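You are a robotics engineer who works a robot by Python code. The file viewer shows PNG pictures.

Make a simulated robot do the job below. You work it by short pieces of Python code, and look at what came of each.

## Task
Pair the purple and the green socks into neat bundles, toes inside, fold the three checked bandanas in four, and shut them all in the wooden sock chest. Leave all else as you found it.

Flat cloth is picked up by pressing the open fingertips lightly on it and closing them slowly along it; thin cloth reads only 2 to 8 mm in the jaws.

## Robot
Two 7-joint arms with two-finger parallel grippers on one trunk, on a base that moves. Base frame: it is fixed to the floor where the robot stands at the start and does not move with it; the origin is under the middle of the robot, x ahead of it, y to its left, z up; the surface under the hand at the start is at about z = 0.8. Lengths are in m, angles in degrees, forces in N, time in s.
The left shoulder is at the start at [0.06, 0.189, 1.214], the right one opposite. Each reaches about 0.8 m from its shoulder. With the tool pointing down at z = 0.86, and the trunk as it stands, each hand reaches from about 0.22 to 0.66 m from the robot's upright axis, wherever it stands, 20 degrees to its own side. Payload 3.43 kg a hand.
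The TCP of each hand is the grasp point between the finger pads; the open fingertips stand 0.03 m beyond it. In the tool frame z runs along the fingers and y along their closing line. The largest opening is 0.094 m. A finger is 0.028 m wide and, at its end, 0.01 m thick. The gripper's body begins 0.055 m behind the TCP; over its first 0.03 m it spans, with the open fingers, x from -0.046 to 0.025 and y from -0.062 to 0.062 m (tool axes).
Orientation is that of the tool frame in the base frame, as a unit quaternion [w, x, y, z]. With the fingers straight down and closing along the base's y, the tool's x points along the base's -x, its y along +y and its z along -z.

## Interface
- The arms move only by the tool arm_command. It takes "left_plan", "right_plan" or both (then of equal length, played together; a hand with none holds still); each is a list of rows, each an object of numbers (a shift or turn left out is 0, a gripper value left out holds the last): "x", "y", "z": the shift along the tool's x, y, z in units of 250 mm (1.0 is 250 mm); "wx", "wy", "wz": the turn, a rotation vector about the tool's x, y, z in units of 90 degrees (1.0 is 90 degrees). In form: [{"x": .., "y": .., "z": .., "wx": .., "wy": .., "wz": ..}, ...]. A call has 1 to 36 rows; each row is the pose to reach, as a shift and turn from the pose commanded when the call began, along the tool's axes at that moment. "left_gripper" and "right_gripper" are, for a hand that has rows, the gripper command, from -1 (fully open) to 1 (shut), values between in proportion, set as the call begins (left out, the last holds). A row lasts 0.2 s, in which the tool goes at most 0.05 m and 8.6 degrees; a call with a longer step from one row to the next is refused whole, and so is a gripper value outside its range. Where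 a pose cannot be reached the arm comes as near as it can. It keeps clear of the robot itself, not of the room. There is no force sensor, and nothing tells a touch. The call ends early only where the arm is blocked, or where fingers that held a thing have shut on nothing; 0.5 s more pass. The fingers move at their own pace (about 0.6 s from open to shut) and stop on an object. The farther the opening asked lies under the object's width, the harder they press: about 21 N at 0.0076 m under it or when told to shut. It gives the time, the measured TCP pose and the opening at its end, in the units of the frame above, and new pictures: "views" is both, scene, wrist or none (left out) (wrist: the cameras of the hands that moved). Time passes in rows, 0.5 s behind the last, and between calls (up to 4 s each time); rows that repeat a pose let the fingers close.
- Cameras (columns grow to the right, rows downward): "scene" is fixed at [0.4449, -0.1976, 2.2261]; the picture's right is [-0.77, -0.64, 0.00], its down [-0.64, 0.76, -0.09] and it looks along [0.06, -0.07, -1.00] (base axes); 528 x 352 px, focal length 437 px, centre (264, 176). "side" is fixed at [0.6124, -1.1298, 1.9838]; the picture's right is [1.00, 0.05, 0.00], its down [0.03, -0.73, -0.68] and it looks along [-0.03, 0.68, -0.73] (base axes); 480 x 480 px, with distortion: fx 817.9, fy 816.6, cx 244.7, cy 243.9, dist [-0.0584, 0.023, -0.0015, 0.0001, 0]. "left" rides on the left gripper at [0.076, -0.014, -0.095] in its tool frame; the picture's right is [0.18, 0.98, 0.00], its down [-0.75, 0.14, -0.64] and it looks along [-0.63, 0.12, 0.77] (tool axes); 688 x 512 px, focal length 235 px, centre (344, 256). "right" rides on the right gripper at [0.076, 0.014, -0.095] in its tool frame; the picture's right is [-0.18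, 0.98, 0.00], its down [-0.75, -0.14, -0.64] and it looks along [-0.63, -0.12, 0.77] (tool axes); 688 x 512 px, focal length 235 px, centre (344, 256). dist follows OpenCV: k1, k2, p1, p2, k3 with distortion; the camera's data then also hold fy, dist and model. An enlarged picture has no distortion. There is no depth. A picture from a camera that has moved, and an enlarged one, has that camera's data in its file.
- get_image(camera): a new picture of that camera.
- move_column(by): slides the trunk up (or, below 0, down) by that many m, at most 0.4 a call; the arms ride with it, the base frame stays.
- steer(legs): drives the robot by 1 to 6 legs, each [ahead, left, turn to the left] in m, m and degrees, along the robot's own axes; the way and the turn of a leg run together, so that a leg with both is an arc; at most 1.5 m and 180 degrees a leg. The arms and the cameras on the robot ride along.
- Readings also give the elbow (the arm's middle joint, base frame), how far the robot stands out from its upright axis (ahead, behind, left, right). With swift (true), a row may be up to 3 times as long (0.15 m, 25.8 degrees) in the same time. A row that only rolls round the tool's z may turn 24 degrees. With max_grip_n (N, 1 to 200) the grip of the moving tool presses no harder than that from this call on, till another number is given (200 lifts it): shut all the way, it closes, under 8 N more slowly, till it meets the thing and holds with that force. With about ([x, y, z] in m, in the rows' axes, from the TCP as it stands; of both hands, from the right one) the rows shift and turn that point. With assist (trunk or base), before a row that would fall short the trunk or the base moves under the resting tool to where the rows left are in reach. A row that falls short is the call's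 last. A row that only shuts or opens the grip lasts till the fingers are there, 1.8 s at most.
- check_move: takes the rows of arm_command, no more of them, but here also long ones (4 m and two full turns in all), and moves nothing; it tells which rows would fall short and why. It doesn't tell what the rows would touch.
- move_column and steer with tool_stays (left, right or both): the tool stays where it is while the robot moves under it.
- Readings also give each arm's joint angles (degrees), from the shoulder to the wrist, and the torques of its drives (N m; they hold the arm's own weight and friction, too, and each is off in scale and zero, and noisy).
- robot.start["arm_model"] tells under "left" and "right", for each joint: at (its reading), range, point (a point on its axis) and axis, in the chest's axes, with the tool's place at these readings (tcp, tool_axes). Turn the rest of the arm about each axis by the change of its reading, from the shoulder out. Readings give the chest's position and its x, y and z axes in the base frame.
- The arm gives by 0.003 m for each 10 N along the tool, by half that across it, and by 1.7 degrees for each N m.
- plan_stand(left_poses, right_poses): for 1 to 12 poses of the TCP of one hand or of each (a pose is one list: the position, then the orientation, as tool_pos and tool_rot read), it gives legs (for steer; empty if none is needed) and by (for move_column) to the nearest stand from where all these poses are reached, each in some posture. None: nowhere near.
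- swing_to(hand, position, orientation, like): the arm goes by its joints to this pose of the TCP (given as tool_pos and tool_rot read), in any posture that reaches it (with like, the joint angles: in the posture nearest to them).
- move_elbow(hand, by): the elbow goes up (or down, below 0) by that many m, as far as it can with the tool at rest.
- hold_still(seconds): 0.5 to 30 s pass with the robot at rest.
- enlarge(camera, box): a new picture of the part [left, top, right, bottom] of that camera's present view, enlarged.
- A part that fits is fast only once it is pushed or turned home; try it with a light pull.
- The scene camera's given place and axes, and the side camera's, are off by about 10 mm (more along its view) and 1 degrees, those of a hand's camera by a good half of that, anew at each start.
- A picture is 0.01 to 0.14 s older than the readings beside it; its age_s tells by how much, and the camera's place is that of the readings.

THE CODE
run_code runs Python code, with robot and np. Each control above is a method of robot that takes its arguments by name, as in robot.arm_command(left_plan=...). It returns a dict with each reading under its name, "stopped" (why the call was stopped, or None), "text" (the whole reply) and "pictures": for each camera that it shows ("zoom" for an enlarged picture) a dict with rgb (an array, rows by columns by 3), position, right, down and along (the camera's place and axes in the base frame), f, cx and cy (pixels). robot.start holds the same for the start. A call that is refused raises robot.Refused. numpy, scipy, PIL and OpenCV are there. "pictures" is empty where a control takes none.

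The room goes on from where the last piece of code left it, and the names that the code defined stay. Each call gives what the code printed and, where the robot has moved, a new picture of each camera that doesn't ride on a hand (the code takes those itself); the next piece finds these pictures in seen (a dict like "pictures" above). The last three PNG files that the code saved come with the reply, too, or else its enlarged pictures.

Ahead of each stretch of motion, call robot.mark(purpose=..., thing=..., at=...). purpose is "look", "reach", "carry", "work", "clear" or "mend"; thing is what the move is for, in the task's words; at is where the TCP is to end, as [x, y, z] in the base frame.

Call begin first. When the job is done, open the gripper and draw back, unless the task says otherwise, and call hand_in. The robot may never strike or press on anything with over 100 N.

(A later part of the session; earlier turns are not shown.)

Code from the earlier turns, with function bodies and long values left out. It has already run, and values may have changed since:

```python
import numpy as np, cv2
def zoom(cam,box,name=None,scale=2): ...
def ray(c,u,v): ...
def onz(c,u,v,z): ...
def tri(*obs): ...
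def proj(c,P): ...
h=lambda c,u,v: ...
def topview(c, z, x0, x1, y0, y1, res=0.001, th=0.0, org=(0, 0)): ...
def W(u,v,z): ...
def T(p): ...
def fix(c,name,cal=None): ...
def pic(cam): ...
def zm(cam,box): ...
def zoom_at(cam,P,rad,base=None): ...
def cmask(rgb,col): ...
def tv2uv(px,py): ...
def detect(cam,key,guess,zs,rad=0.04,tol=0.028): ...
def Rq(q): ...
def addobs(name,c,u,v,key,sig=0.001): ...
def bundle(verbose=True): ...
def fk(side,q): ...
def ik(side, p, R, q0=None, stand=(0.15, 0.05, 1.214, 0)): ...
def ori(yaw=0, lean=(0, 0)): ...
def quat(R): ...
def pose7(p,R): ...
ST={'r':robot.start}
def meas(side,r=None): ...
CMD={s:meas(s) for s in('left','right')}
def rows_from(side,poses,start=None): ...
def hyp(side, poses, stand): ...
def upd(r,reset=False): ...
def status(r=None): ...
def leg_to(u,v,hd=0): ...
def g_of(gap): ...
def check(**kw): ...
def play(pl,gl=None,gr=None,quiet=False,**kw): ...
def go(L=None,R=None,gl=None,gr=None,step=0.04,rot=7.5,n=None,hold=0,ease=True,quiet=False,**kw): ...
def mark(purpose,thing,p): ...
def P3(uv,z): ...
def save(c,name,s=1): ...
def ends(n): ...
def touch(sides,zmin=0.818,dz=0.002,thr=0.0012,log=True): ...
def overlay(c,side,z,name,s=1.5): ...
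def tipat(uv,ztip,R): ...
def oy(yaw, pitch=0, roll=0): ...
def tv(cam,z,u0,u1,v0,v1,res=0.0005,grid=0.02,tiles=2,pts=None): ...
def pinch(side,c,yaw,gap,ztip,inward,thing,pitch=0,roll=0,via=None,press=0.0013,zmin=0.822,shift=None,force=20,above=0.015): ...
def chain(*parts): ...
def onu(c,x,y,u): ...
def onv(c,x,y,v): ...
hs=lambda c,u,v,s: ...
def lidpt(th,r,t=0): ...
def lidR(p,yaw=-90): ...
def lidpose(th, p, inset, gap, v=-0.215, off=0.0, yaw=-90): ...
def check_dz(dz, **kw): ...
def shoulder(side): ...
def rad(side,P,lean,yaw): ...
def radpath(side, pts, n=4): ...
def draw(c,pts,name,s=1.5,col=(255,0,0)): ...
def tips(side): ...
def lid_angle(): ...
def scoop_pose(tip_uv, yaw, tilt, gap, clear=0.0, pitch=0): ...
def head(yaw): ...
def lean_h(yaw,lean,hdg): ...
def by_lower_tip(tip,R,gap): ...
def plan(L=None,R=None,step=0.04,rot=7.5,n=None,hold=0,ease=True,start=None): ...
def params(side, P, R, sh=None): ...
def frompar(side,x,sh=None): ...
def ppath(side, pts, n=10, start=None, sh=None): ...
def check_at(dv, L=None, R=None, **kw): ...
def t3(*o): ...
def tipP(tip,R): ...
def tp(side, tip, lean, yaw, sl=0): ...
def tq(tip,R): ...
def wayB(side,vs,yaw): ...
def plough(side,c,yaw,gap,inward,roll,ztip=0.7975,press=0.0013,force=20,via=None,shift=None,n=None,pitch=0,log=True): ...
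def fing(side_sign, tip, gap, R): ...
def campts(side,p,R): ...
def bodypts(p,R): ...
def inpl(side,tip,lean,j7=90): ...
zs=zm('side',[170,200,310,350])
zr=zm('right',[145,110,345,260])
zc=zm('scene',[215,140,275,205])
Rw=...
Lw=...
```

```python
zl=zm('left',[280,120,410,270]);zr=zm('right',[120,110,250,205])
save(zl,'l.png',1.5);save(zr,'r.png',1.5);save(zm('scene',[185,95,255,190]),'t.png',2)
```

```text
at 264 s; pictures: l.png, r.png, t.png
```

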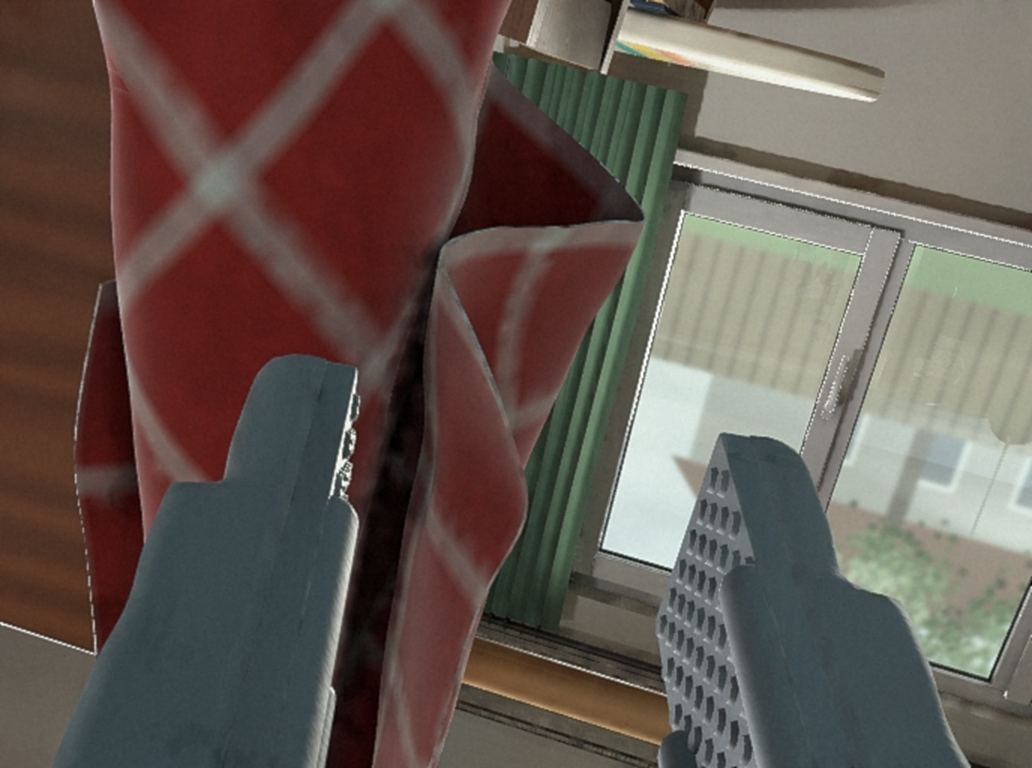

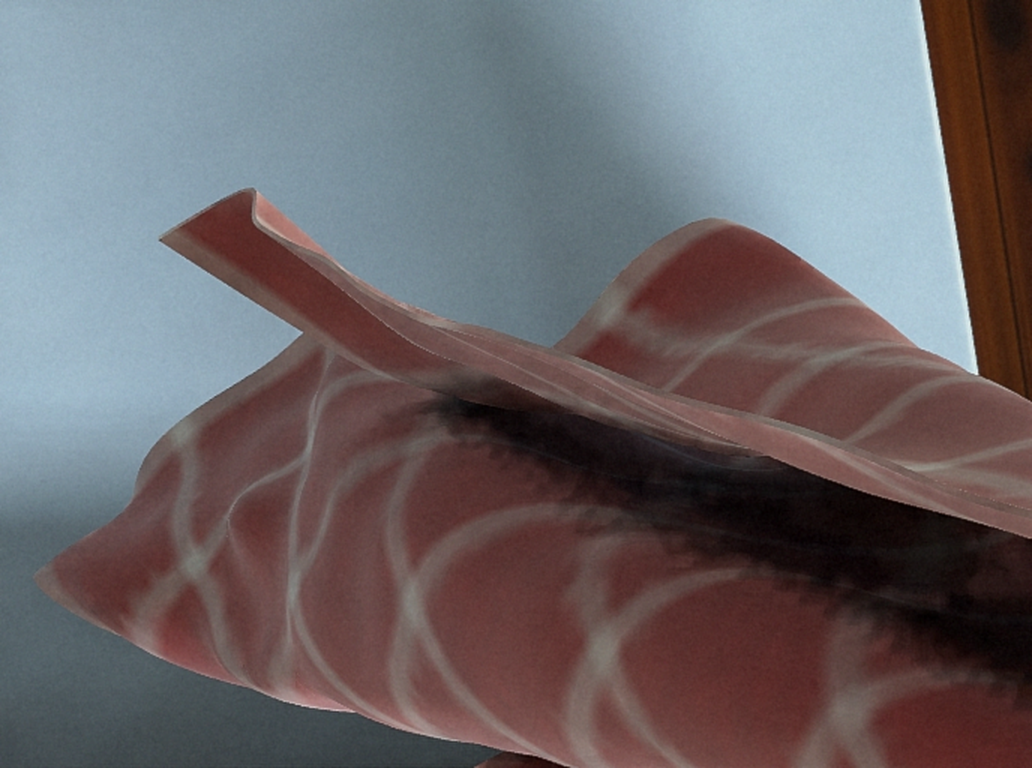

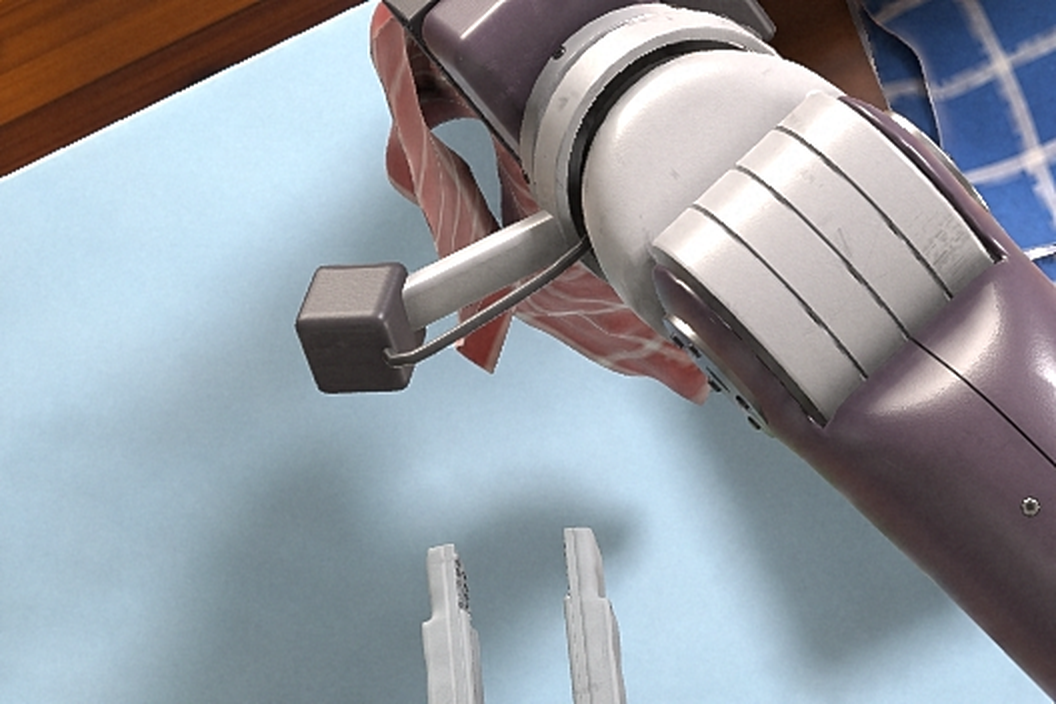

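```python
zc=zm('scene',[185,95,255,190])
print('corner',t3(hs(zl,441,272,1.5),hs(zr,160,238,1.5)),t3(hs(zl,441,272,1.5),hs(zc,493,373,2)))
print('kink',t3(hs(zl,527,500,1.5),hs(zr,253,188,1.5)),t3(hs(zl,527,500,1.5),hs(zc,457,350,2)))
print('hem',t3(hs(zl,445,243,1.5),hs(zr,400,383,1.5)))
print('lobe',t3(hs(zl,642,215,1.5),hs(zr,715,218,1.5)))
print('tips',np.round(tips('left'),4))
print('tips scene',T(onz(*hs(zc,453,546,2),1.015)).round(4),T(onz(*hs(zc,566,530,2),1.015)).round(4))
save(zm('left',[300,150,360,230]),'l.png',1.5)
```

```text
corner (array([0.7356, 0.0249, 0.9914]), array([5.6, 5.6])) (array([0.7396, 0.0228, 0.9924]), array([4.8, 4.8]))
kink (array([0.7462, 0.0385, 1.0279]), array([0.3, 0.3])) (array([0.7477, 0.0366, 1.0283]), array([1.8, 1.8]))
hem (array([0.7649, 0.0083, 0.9907]), array([1.1, 1.1]))
lobe (array([0.8257, 0.0341, 0.9821]), array([0., 0.]))
tips [[0.6717 0.0316 1.0185]
 [0.6842 0.0692 1.0181]
 [0.6651 0.0335 0.9914]
 [0.6776 0.071  0.9909]]
tips scene [0.6845 0.0684 1.015 ] [0.6713 0.0283 1.015 ]
at 264 s; pictures: l.png
```

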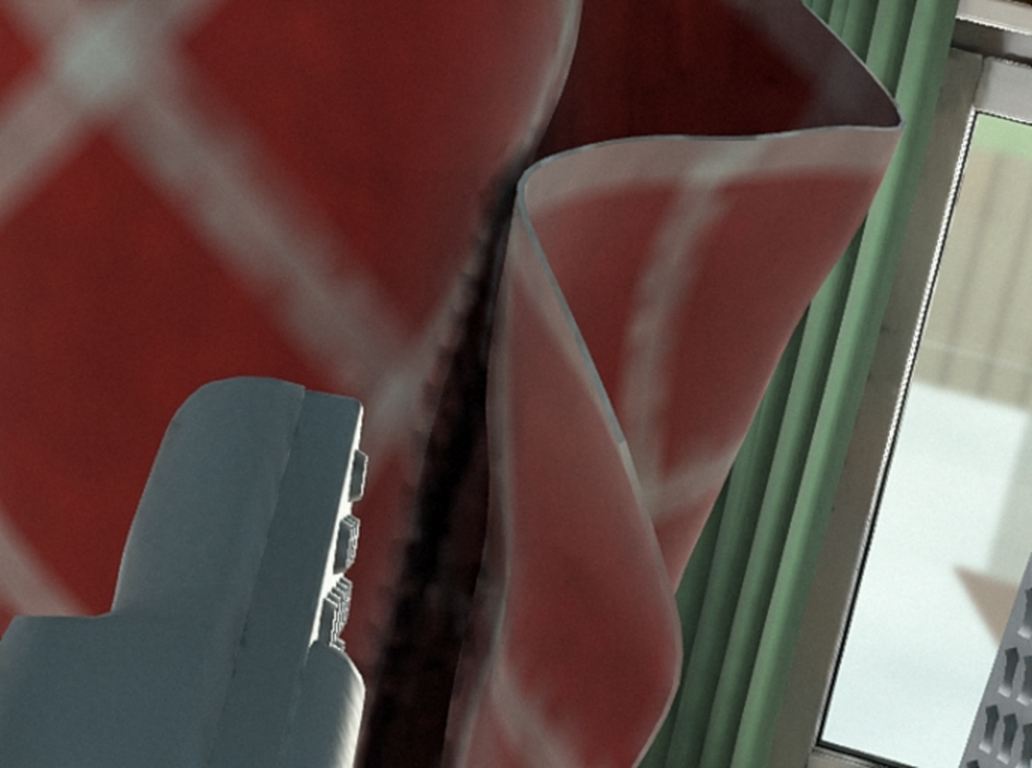

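```python
zl2=zm('left',[300,150,360,230])
print('corner',t3(hs(zl2,622,443,1.5),hs(zr,160,238,1.5)),t3(hs(zl2,622,443,1.5),hs(zc,493,373,2)))
for xy in((560,275),(535,225),(522,195)): print('hem',t3(hs(zl2,*xy,1.5),hs(zr,305,332,1.5)),t3(hs(zl2,*xy,1.5),hs(zr,400,383,1.5)))
```

```text
corner (array([0.7355, 0.0313, 1.0078]), array([0.6, 0.6])) (array([0.7383, 0.0291, 1.0084]), array([2.1, 2.1]))
hem (array([0.7522, 0.0174, 0.9978]), array([1.1, 1.1])) (array([0.7639, 0.0114, 0.9999]), array([3.5, 3.5]))
hem (array([0.7524, 0.0157, 0.9939]), array([0.4, 0.4])) (array([0.7643, 0.0095, 0.9957]), array([1.9, 1.9]))
hem (array([0.7525, 0.0148, 0.9915]), array([1.2, 1.2])) (array([0.7645, 0.0085, 0.9932]), array([1.1, 1.1]))
at 264 s; pictures: 806_zoom.png
```

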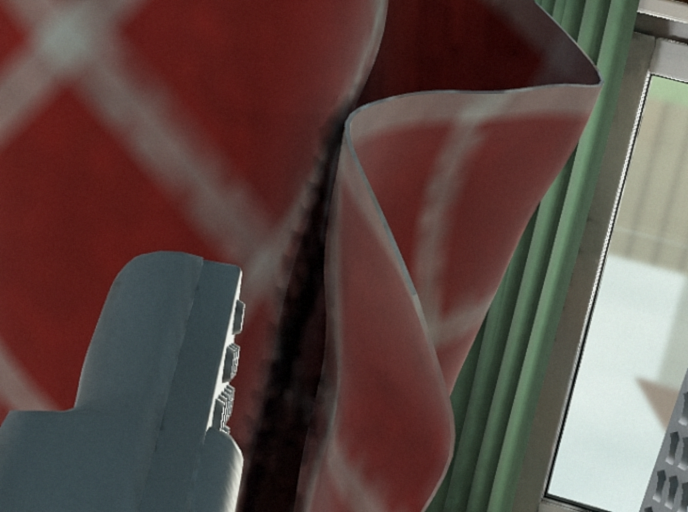

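```python
Lw=ppath('left',[tp('left',(0.72,0.0375,1.008),77,-18),tp('left',(0.7585,0.0245,1.010),78,-18)])
mark('reach','red bandana',Lw[-1][0])
go(L=Lw,step=0.022,gl=0.034,quiet=True)
save(zm('left',[280,130,410,260]),'t.png',1.2)
go(L=[CMD['left']],n=1,gl=0,max_grip_n=25)
save(zm('left',[280,130,410,260]),'l.png',1.2);save(zm('right',[70,100,250,235]),'r.png',1.2)
```

```text
left pos [0.7302 0.0353 1.0159] err mm [-0.4  1.6 -0.3] deg [ 0.2 -0.   0.2] gap 0.0018 q [-18.0, 23.0, 74.8, 68.7, 0.1, -64.6, 0.1]
right pos [ 0.7672 -0.0164  1.3397] err mm [-2.2 -0.  -1.1] deg [-0.2  0.2  0.5] gap 0.0018 q [-17.8, 11.3, 14.6, 76.5, -0.1, 32.0, 89.9]
t 266.5 stand [0.1818 0.004 ] 0.0 chest z 1.2239 stopped None
at 267 s; pictures: scene, side, t.png, l.png, r.png
```

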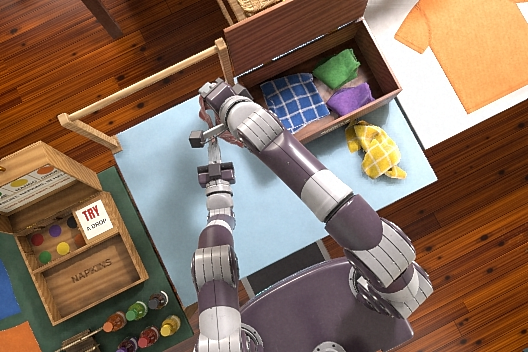

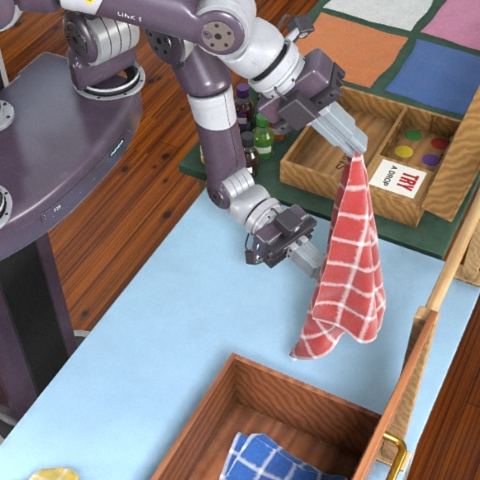

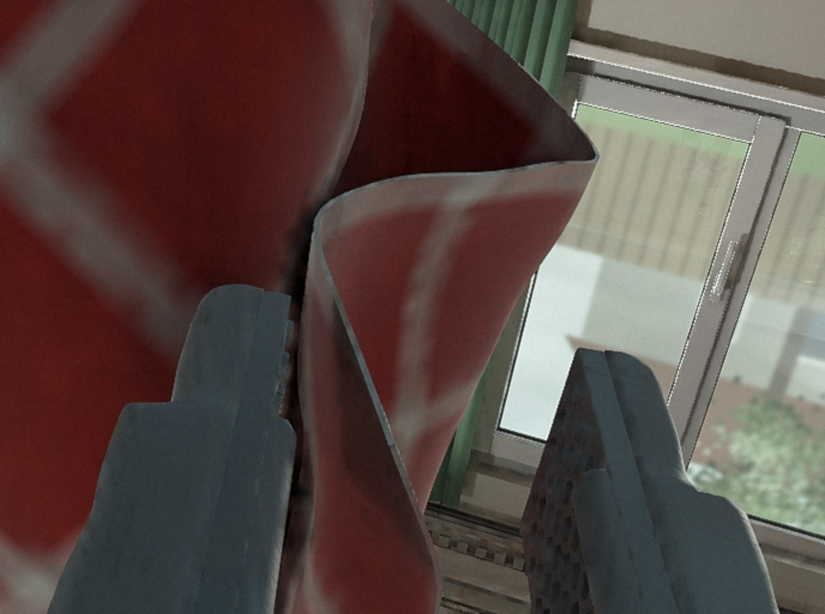

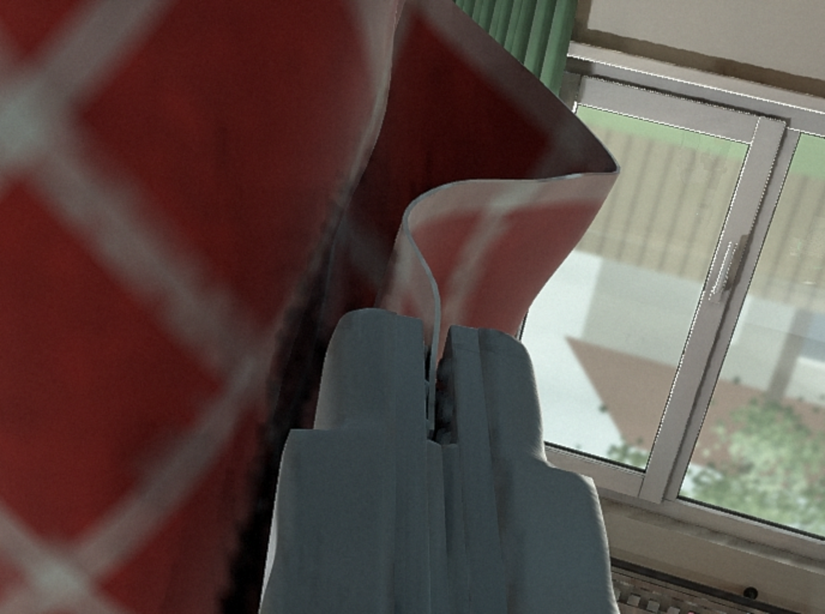

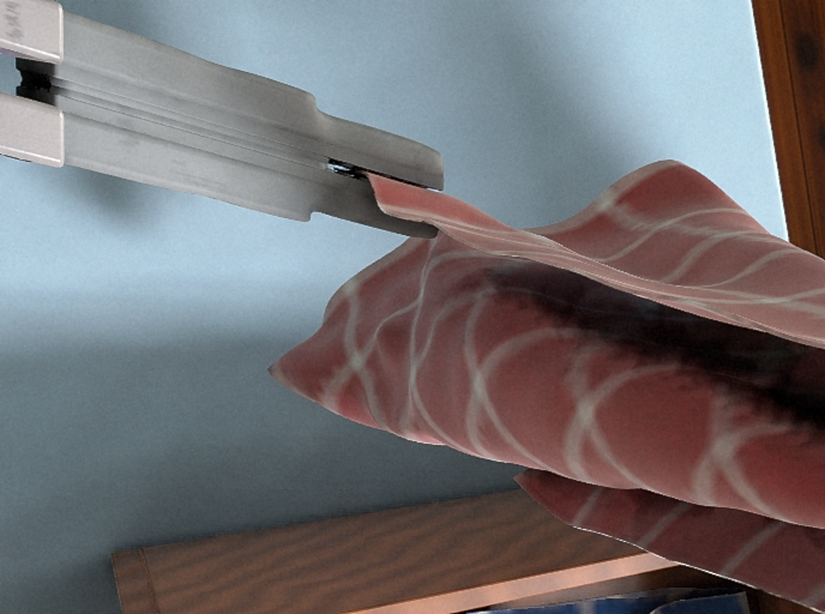

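```python
Lw=ppath('left',[tp('left',(0.725,0.13,1.09),56,-42),tp('left',(0.63,0.228,1.16),32,-72),tp('left',(0.535,0.276,1.165),19,-90)])
Rw=ppath('right',[tp('right',(0.74,-0.02,1.31),42,-74,3),tp('right',(0.63,-0.03,1.24),30,-77,10),tp('right',(0.535,-0.031,1.165),20,-80,15)])
t=check(L=Lw,R=Rw,step=0.03)
for s,w_ in(('left',Lw),('right',Rw)):
    q=np.array(ST['r'][s+'_joint angles'])
    for p,R in w_[4::5]:
        q,e=ik(s,p,R,q,stand=(0.182,0.004,1.219,0));print(s,q.round(0),round(e,4))
print([round(float(np.linalg.norm((a[0]+0.03*a[1][:,2])-(b[0]+0.03*b[1][:,2]))),3) for a,b in zip(Lw[::3],Rw[::3])])
```

```text
17 rows: every row is in reach
left [-12.  15.  54.  97.  -1. -52. -17.] 0.0
left [ -7.   5.  44. 108.  -1. -33. -34.] 0.0
left [ -1.  -4.  33. 115.  -2.  -8. -53.] 0.0
left [  5. -12.  28. 117.   1.  15. -78.] 0.0
left [ 10. -16.  27. 118.   0.  25. -91.] 0.0
left [  16.  -16.   18.  127.    0.   32. -106.] 0.0
right [-17.   8.  14.  80.   3.  33.  89.] 0.0
right [-17.   4.  17.  83.   6.  34.  87.] 0.0
right [-15.  -5.  22.  91.  14.  37.  82.] 0.0
right [-15. -12.  28.  98.  20.  39.  79.] 0.0
right [-14. -17.  32. 105.  25.  40.  76.] 0.0
right [-15. -17.  30. 115.  31.  38.  73.] 0.0
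[0.305, 0.286, 0.273, 0.267, 0.258, 0.255, 0.265, 0.276, 0.287, 0.298]
at 267 s; pictures: scene, side
```

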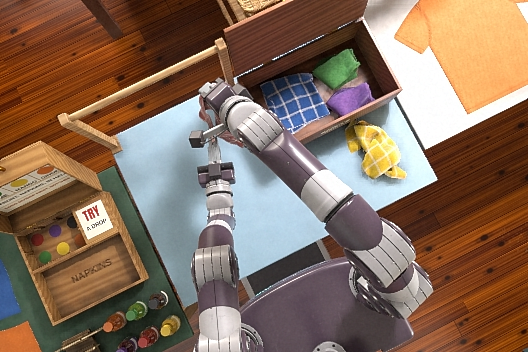

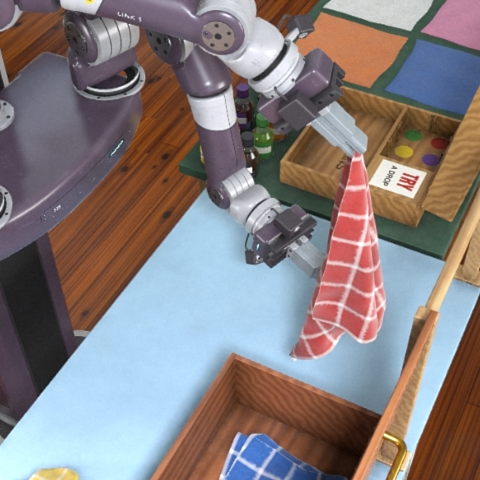

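```python
mark('work','red bandana',Rw[-1][0])
go(L=Lw,R=Rw,step=0.03)
save(pic('side'),'z.png',2);save(pic('right'),'r.png',1.4);save(pic('left'),'l.png',1.4)
```

```text
left pos [0.5247 0.2749 1.1933] err mm [-0.9  1.5 -0.1] deg [ 0.   0.2 -0.1] gap 0.0018 q [15.9, -10.6, 9.1, 133.2, 0.0, 29.4, -105.8]
right pos [ 0.5271 -0.0433  1.192 ] err mm [-2.1 -1.1 -0.2] deg [-0.   0.3  0.1] gap 0.0018 q [-14.3, -18.0, 32.1, 115.1, 30.9, 38.2, 71.5]
t 271.4 stand [0.1818 0.004 ] 0.0 chest z 1.2258 stopped None
at 273 s; pictures: scene, side, z.png, r.png, l.png
```

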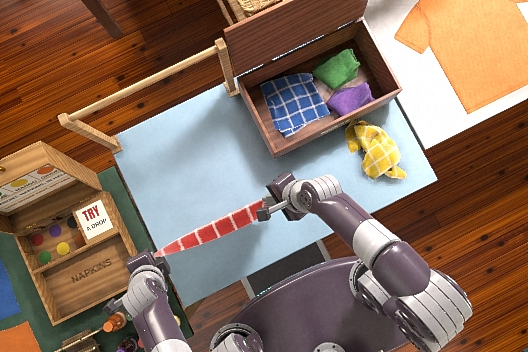

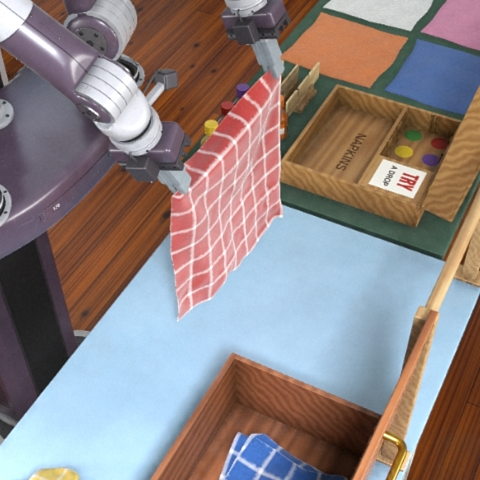

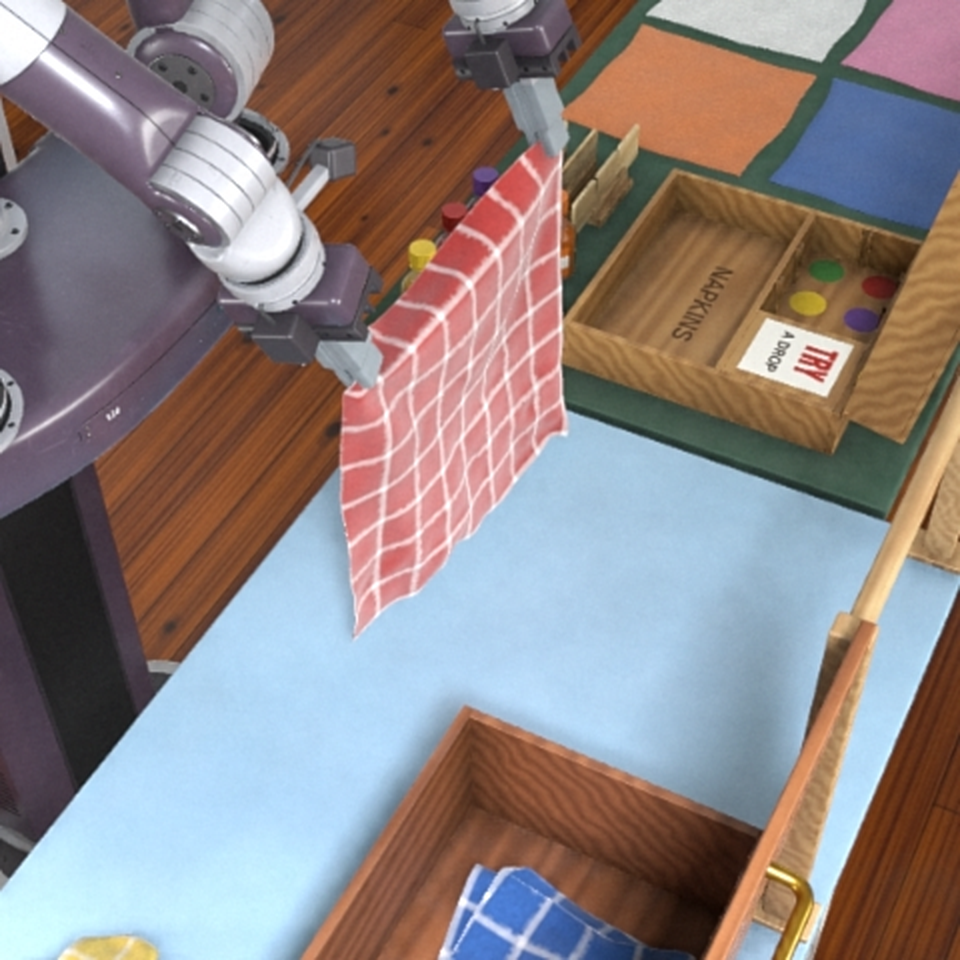

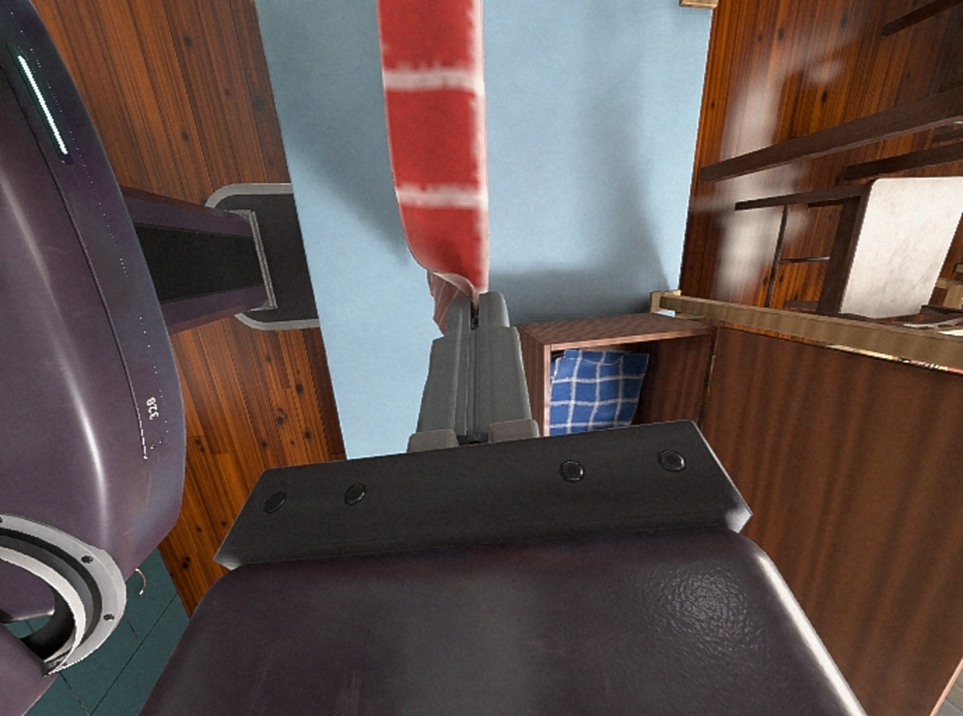

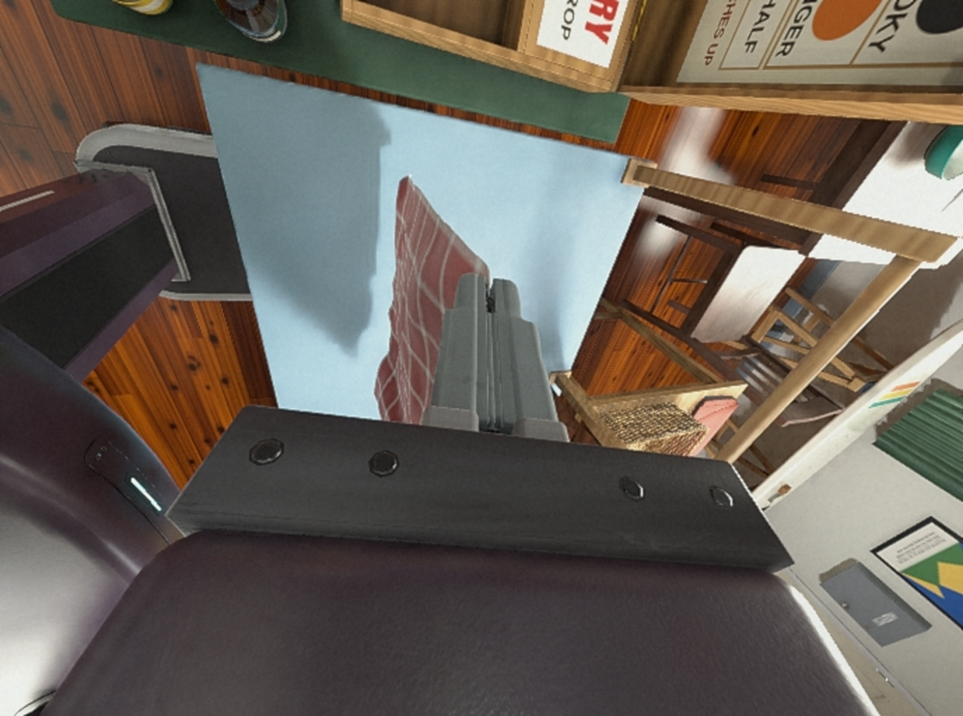

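```python
cs=pic('side');cl=pic('left');cr=pic('right')
print('BL',t3(hs(cs,566,435,2),hs(cl,410,175,1.4)))
print('BR',t3(hs(cs,355,637,2),hs(cr,441,335,1.4)))
save(zm('side',[150,150,310,330]),'z.png',2)
```

```text
BL (array([0.5567, 0.2742, 0.8345]), array([1.8, 1.8]))
BR (array([ 0.531 , -0.092 ,  0.9167]), array([8.3, 8.3]))
at 274 s; pictures: z.png
```

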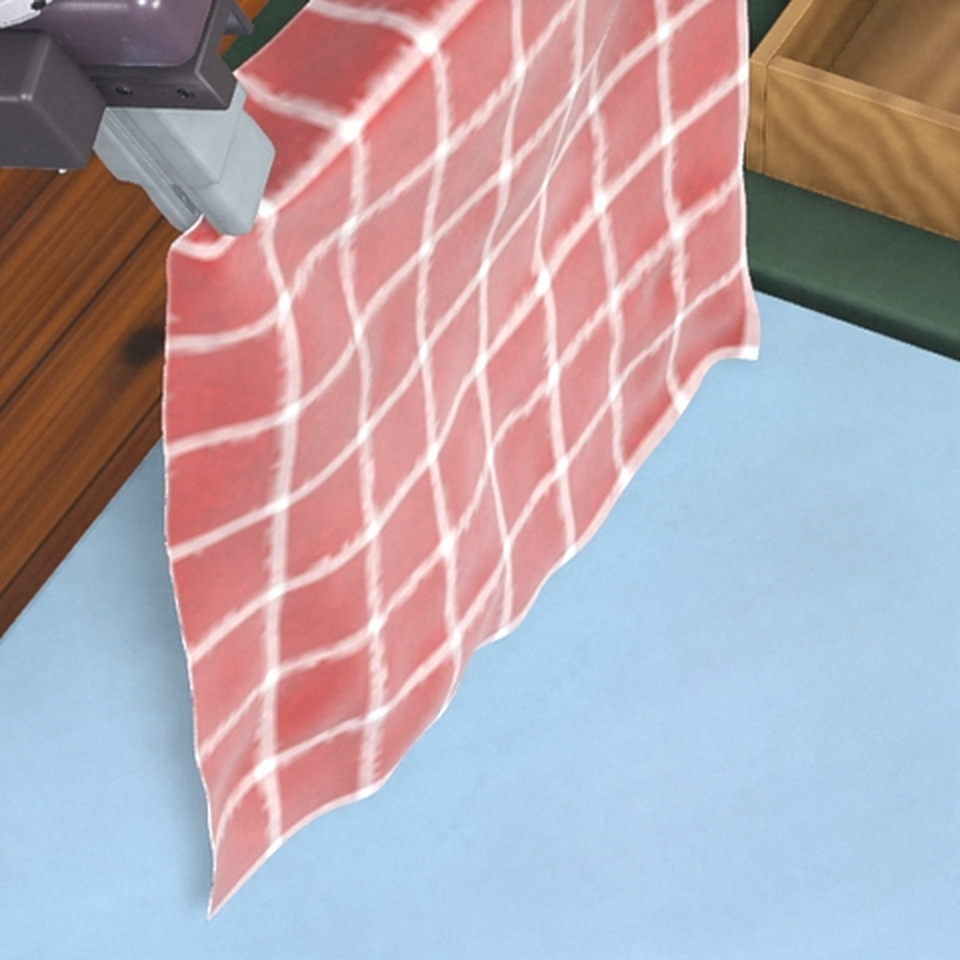

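```python
path=[(0.543,1.135,19,15),(0.578,1.112,18,15),(0.632,1.075,17,14),(0.695,1.022,16,12),(0.752,0.970,15,8)]
Lw=ppath('left',[tp('left',(u,0.279,z),l,-90) for u,z,l,s in path])
Rw=ppath('right',[tp('right',(u,-0.032,z),l,-80,s) for u,z,l,s in path])
t=check(L=Lw,R=Rw,step=0.022)
if 'short' not in t:
    mark('work','red bandana',Rw[-1][0])
    go(L=Lw,R=Rw,step=0.022)
    save(pic('right'),'r.png',1.4);save(pic('left'),'l.png',1.4);save(tv('scene',0.80,0.48,0.82,-0.12,0.34,res=0.0005),'t.png')
```

```text
16 rows: every row is in reach
left pos [0.7437 0.2796 0.9986] err mm [-0.6  1.8 -0.4] deg [ 0.  -0.1 -0.1] gap 0.0018 q [9.7, 44.1, 13.9, 85.6, 0.2, 21.1, -99.8]
right pos [ 0.7436 -0.0372  0.9982] err mm [-2.1  0.8 -0.5] deg [-0.1  0.2  0.4] gap 0.0018 q [-12.9, 43.8, 20.1, 75.8, 19.5, 27.1, 75.9]
t 277.2 stand [0.1818 0.004 ] 0.0 chest z 1.2264 stopped None
at 277 s; pictures: scene, side, r.png, l.png, t.png
```

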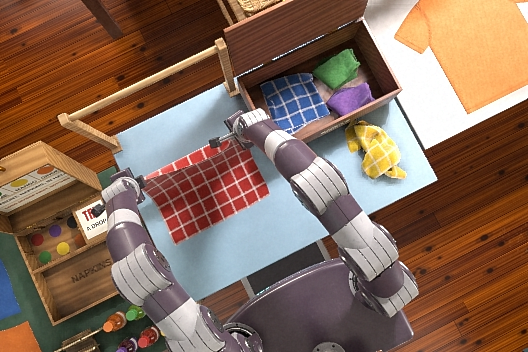

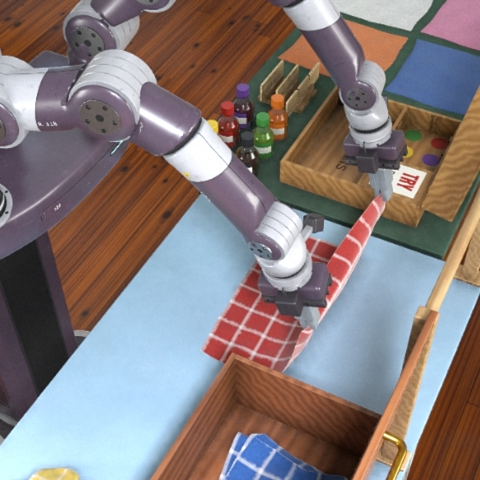

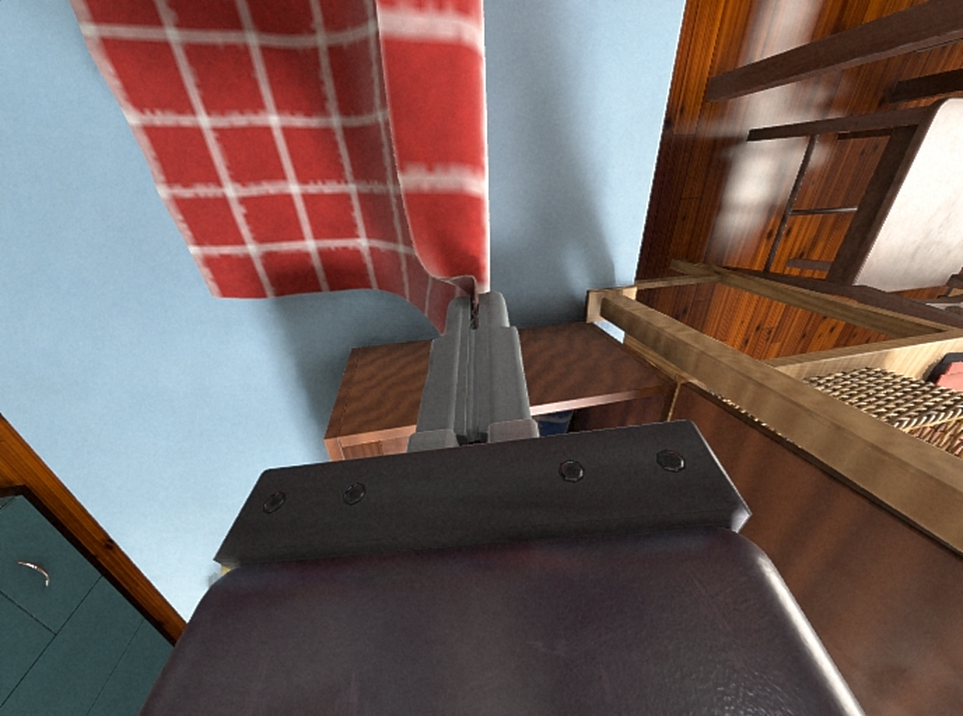

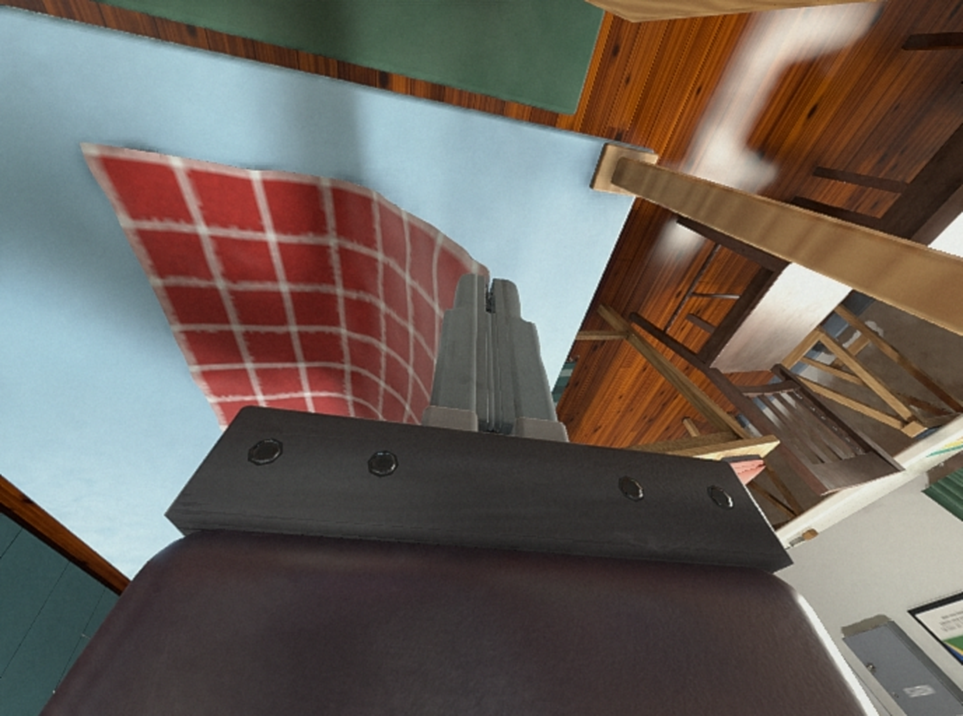

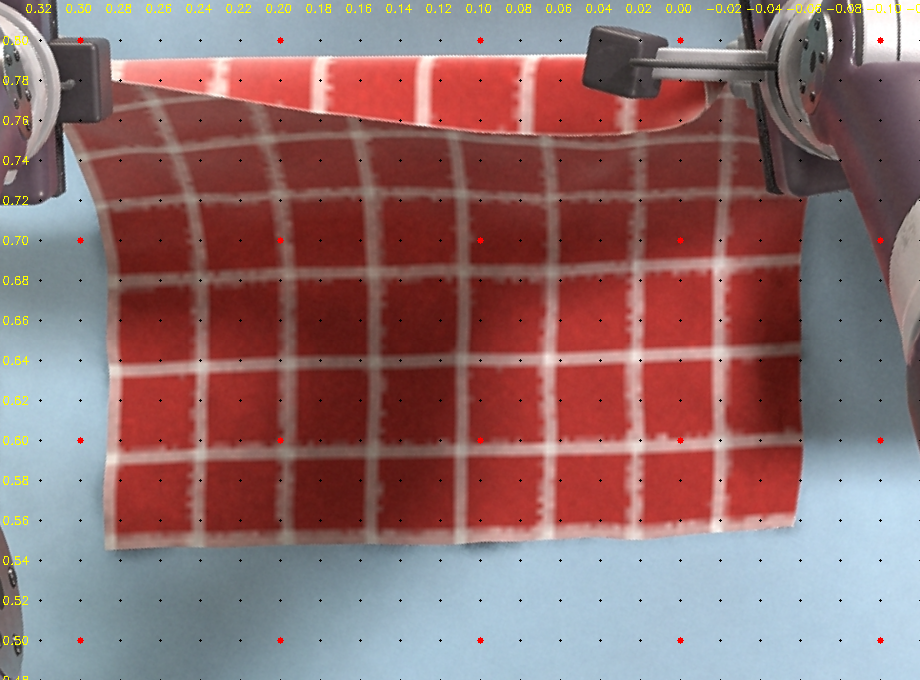

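```python
Lw=ppath('left',[tp('left',(0.712,0.278,0.950),18,-90),tp('left',(0.652,0.277,0.905),24,-90),tp('left',(0.606,0.276,0.858),30,-90,-2),tp('left',(0.586,0.2755,0.828),33,-90,-7)])
Rw=ppath('right',[tp('right',(0.720,-0.032,0.946),18,-76,1),tp('right',(0.664,-0.031,0.902),24,-68,0),tp('right',(0.621,-0.030,0.856),30,-58,2),tp('right',(0.602,-0.030,0.828),32,-52,7)])
t=check(L=Lw,R=Rw,step=0.022)
if 'short' not in t:
    go(L=Lw,R=Rw,step=0.022)
    save(pic('right'),'r.png',1.4);save(pic('left'),'l.png',1.4);save(tv('scene',0.80,0.48,0.82,-0.12,0.34,res=0.0005),'t.png')
```

```text
13 rows: every row is in reach
left pos [0.5687 0.2773 0.8522] err mm [-0.6  2.2 -0.7] deg [0.2 0.2 0.1] gap 0.0018 q [20.4, 51.5, 37.0, 111.2, -12.7, -52.7, -99.5]
right pos [ 0.5855 -0.0394  0.8521] err mm [-3.2 -0.2 -1.1] deg [-0.2  0.3  0.3] gap 0.0018 q [-17.6, 35.9, 60.7, 86.9, -16.0, -35.9, 84.9]
t 280.8 stand [0.1818 0.004 ] 0.0 chest z 1.2217 stopped None
at 281 s; pictures: scene, side, r.png, l.png, t.png
```

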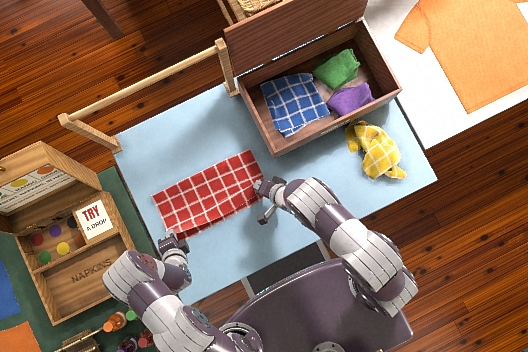

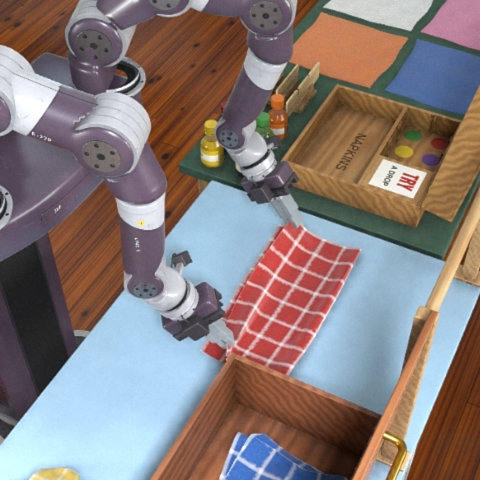

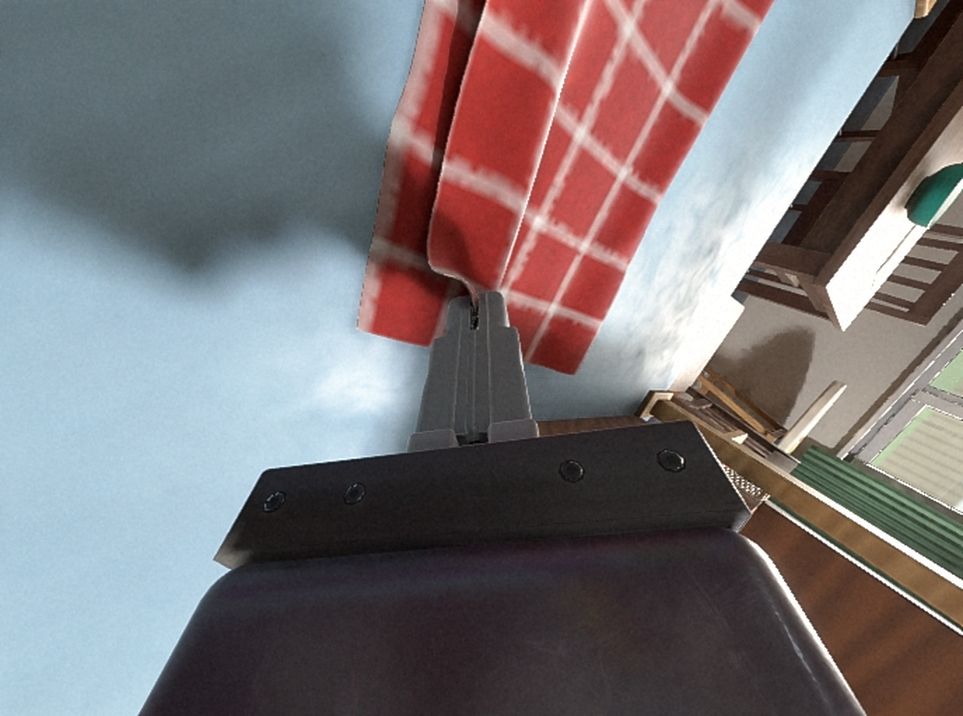

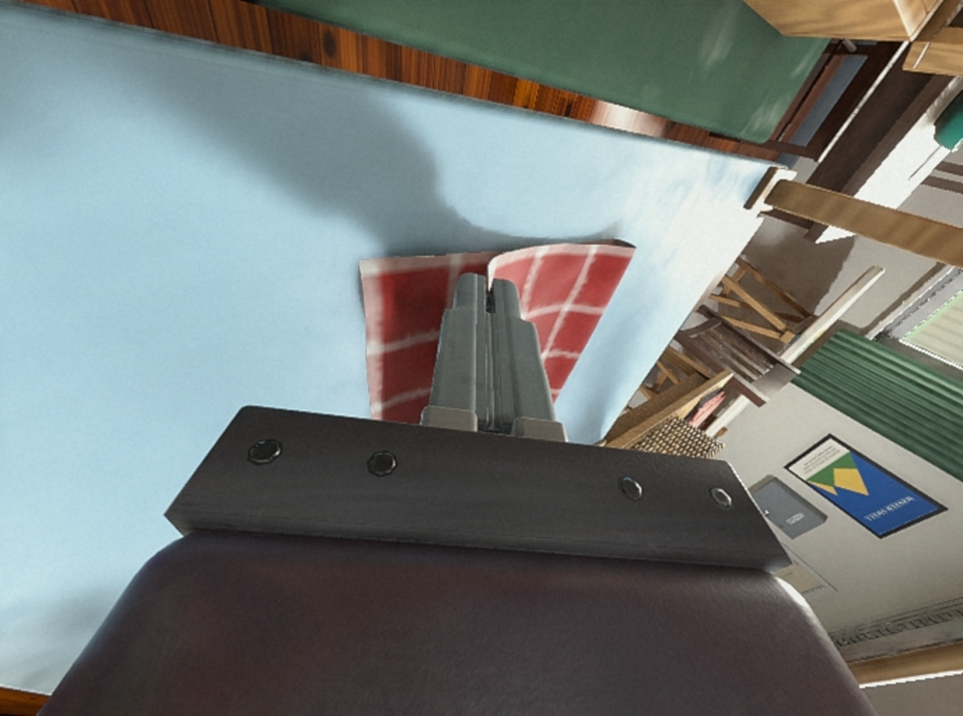

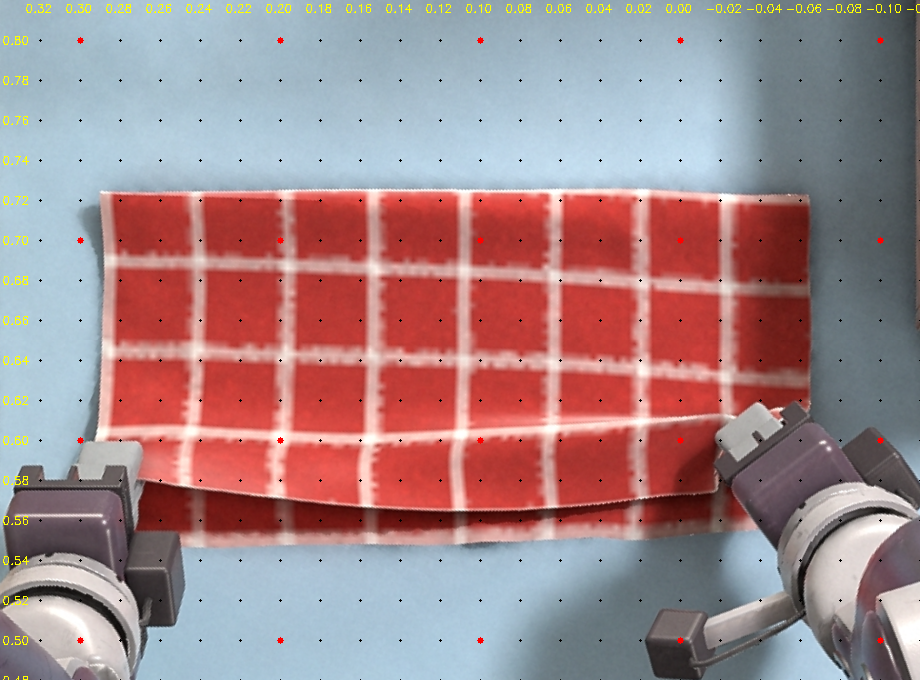

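```python
RL=CMD['left'][1];RR=CMD['right'][1]
pl_=tq((0.575,0.2755,0.8095),RL);pr_=tq((0.607,-0.029,0.8105),RR)
mark('work','red bandana',pr_[0])
go(L=[pl_],R=[pr_],n=3,quiet=True)
dl=[[-0.002,0,0.003],[-0.02,0,0.02],[-0.03,-0.004,0.045]];dr=[[-0.002,-0.001,0.003],[-0.024,-0.016,0.018],[-0.04,-0.028,0.045]]
mark('clear','red bandana',pr_[0]+dr[-1])
go(L=[(pl_[0]+d,RL) for d in dl],R=[(pr_[0]+d,RR) for d in dr],gl=0.016,gr=0.016,n=7)
save(pic('right'),'r.png',1.4);save(zm('side',[170,200,370,400]),'z.png',2)
save(tv('scene',0.80,0.48,0.78,-0.12,0.34,res=0.0005),'t.png')
```

```text
left pos [0.5286 0.2728 0.8791] err mm [ 0.3  1.8 -0.3] deg [0.1 0.2 0. ] gap 0.0159 q [23.4, 45.2, 41.0, 119.6, -13.8, -58.3, -102.6]
right pos [ 0.5518 -0.0674  0.8799] err mm [-1.8 -1.2 -0.8] deg [-0.1  0.3  0.1] gap 0.0159 q [-13.4, 26.9, 64.0, 97.4, -17.9, -40.4, 81.9]
t 283.7 stand [0.1818 0.004 ] 0.0 chest z 1.2217 stopped None
at 284 s; pictures: scene, side, r.png, z.png, t.png
```

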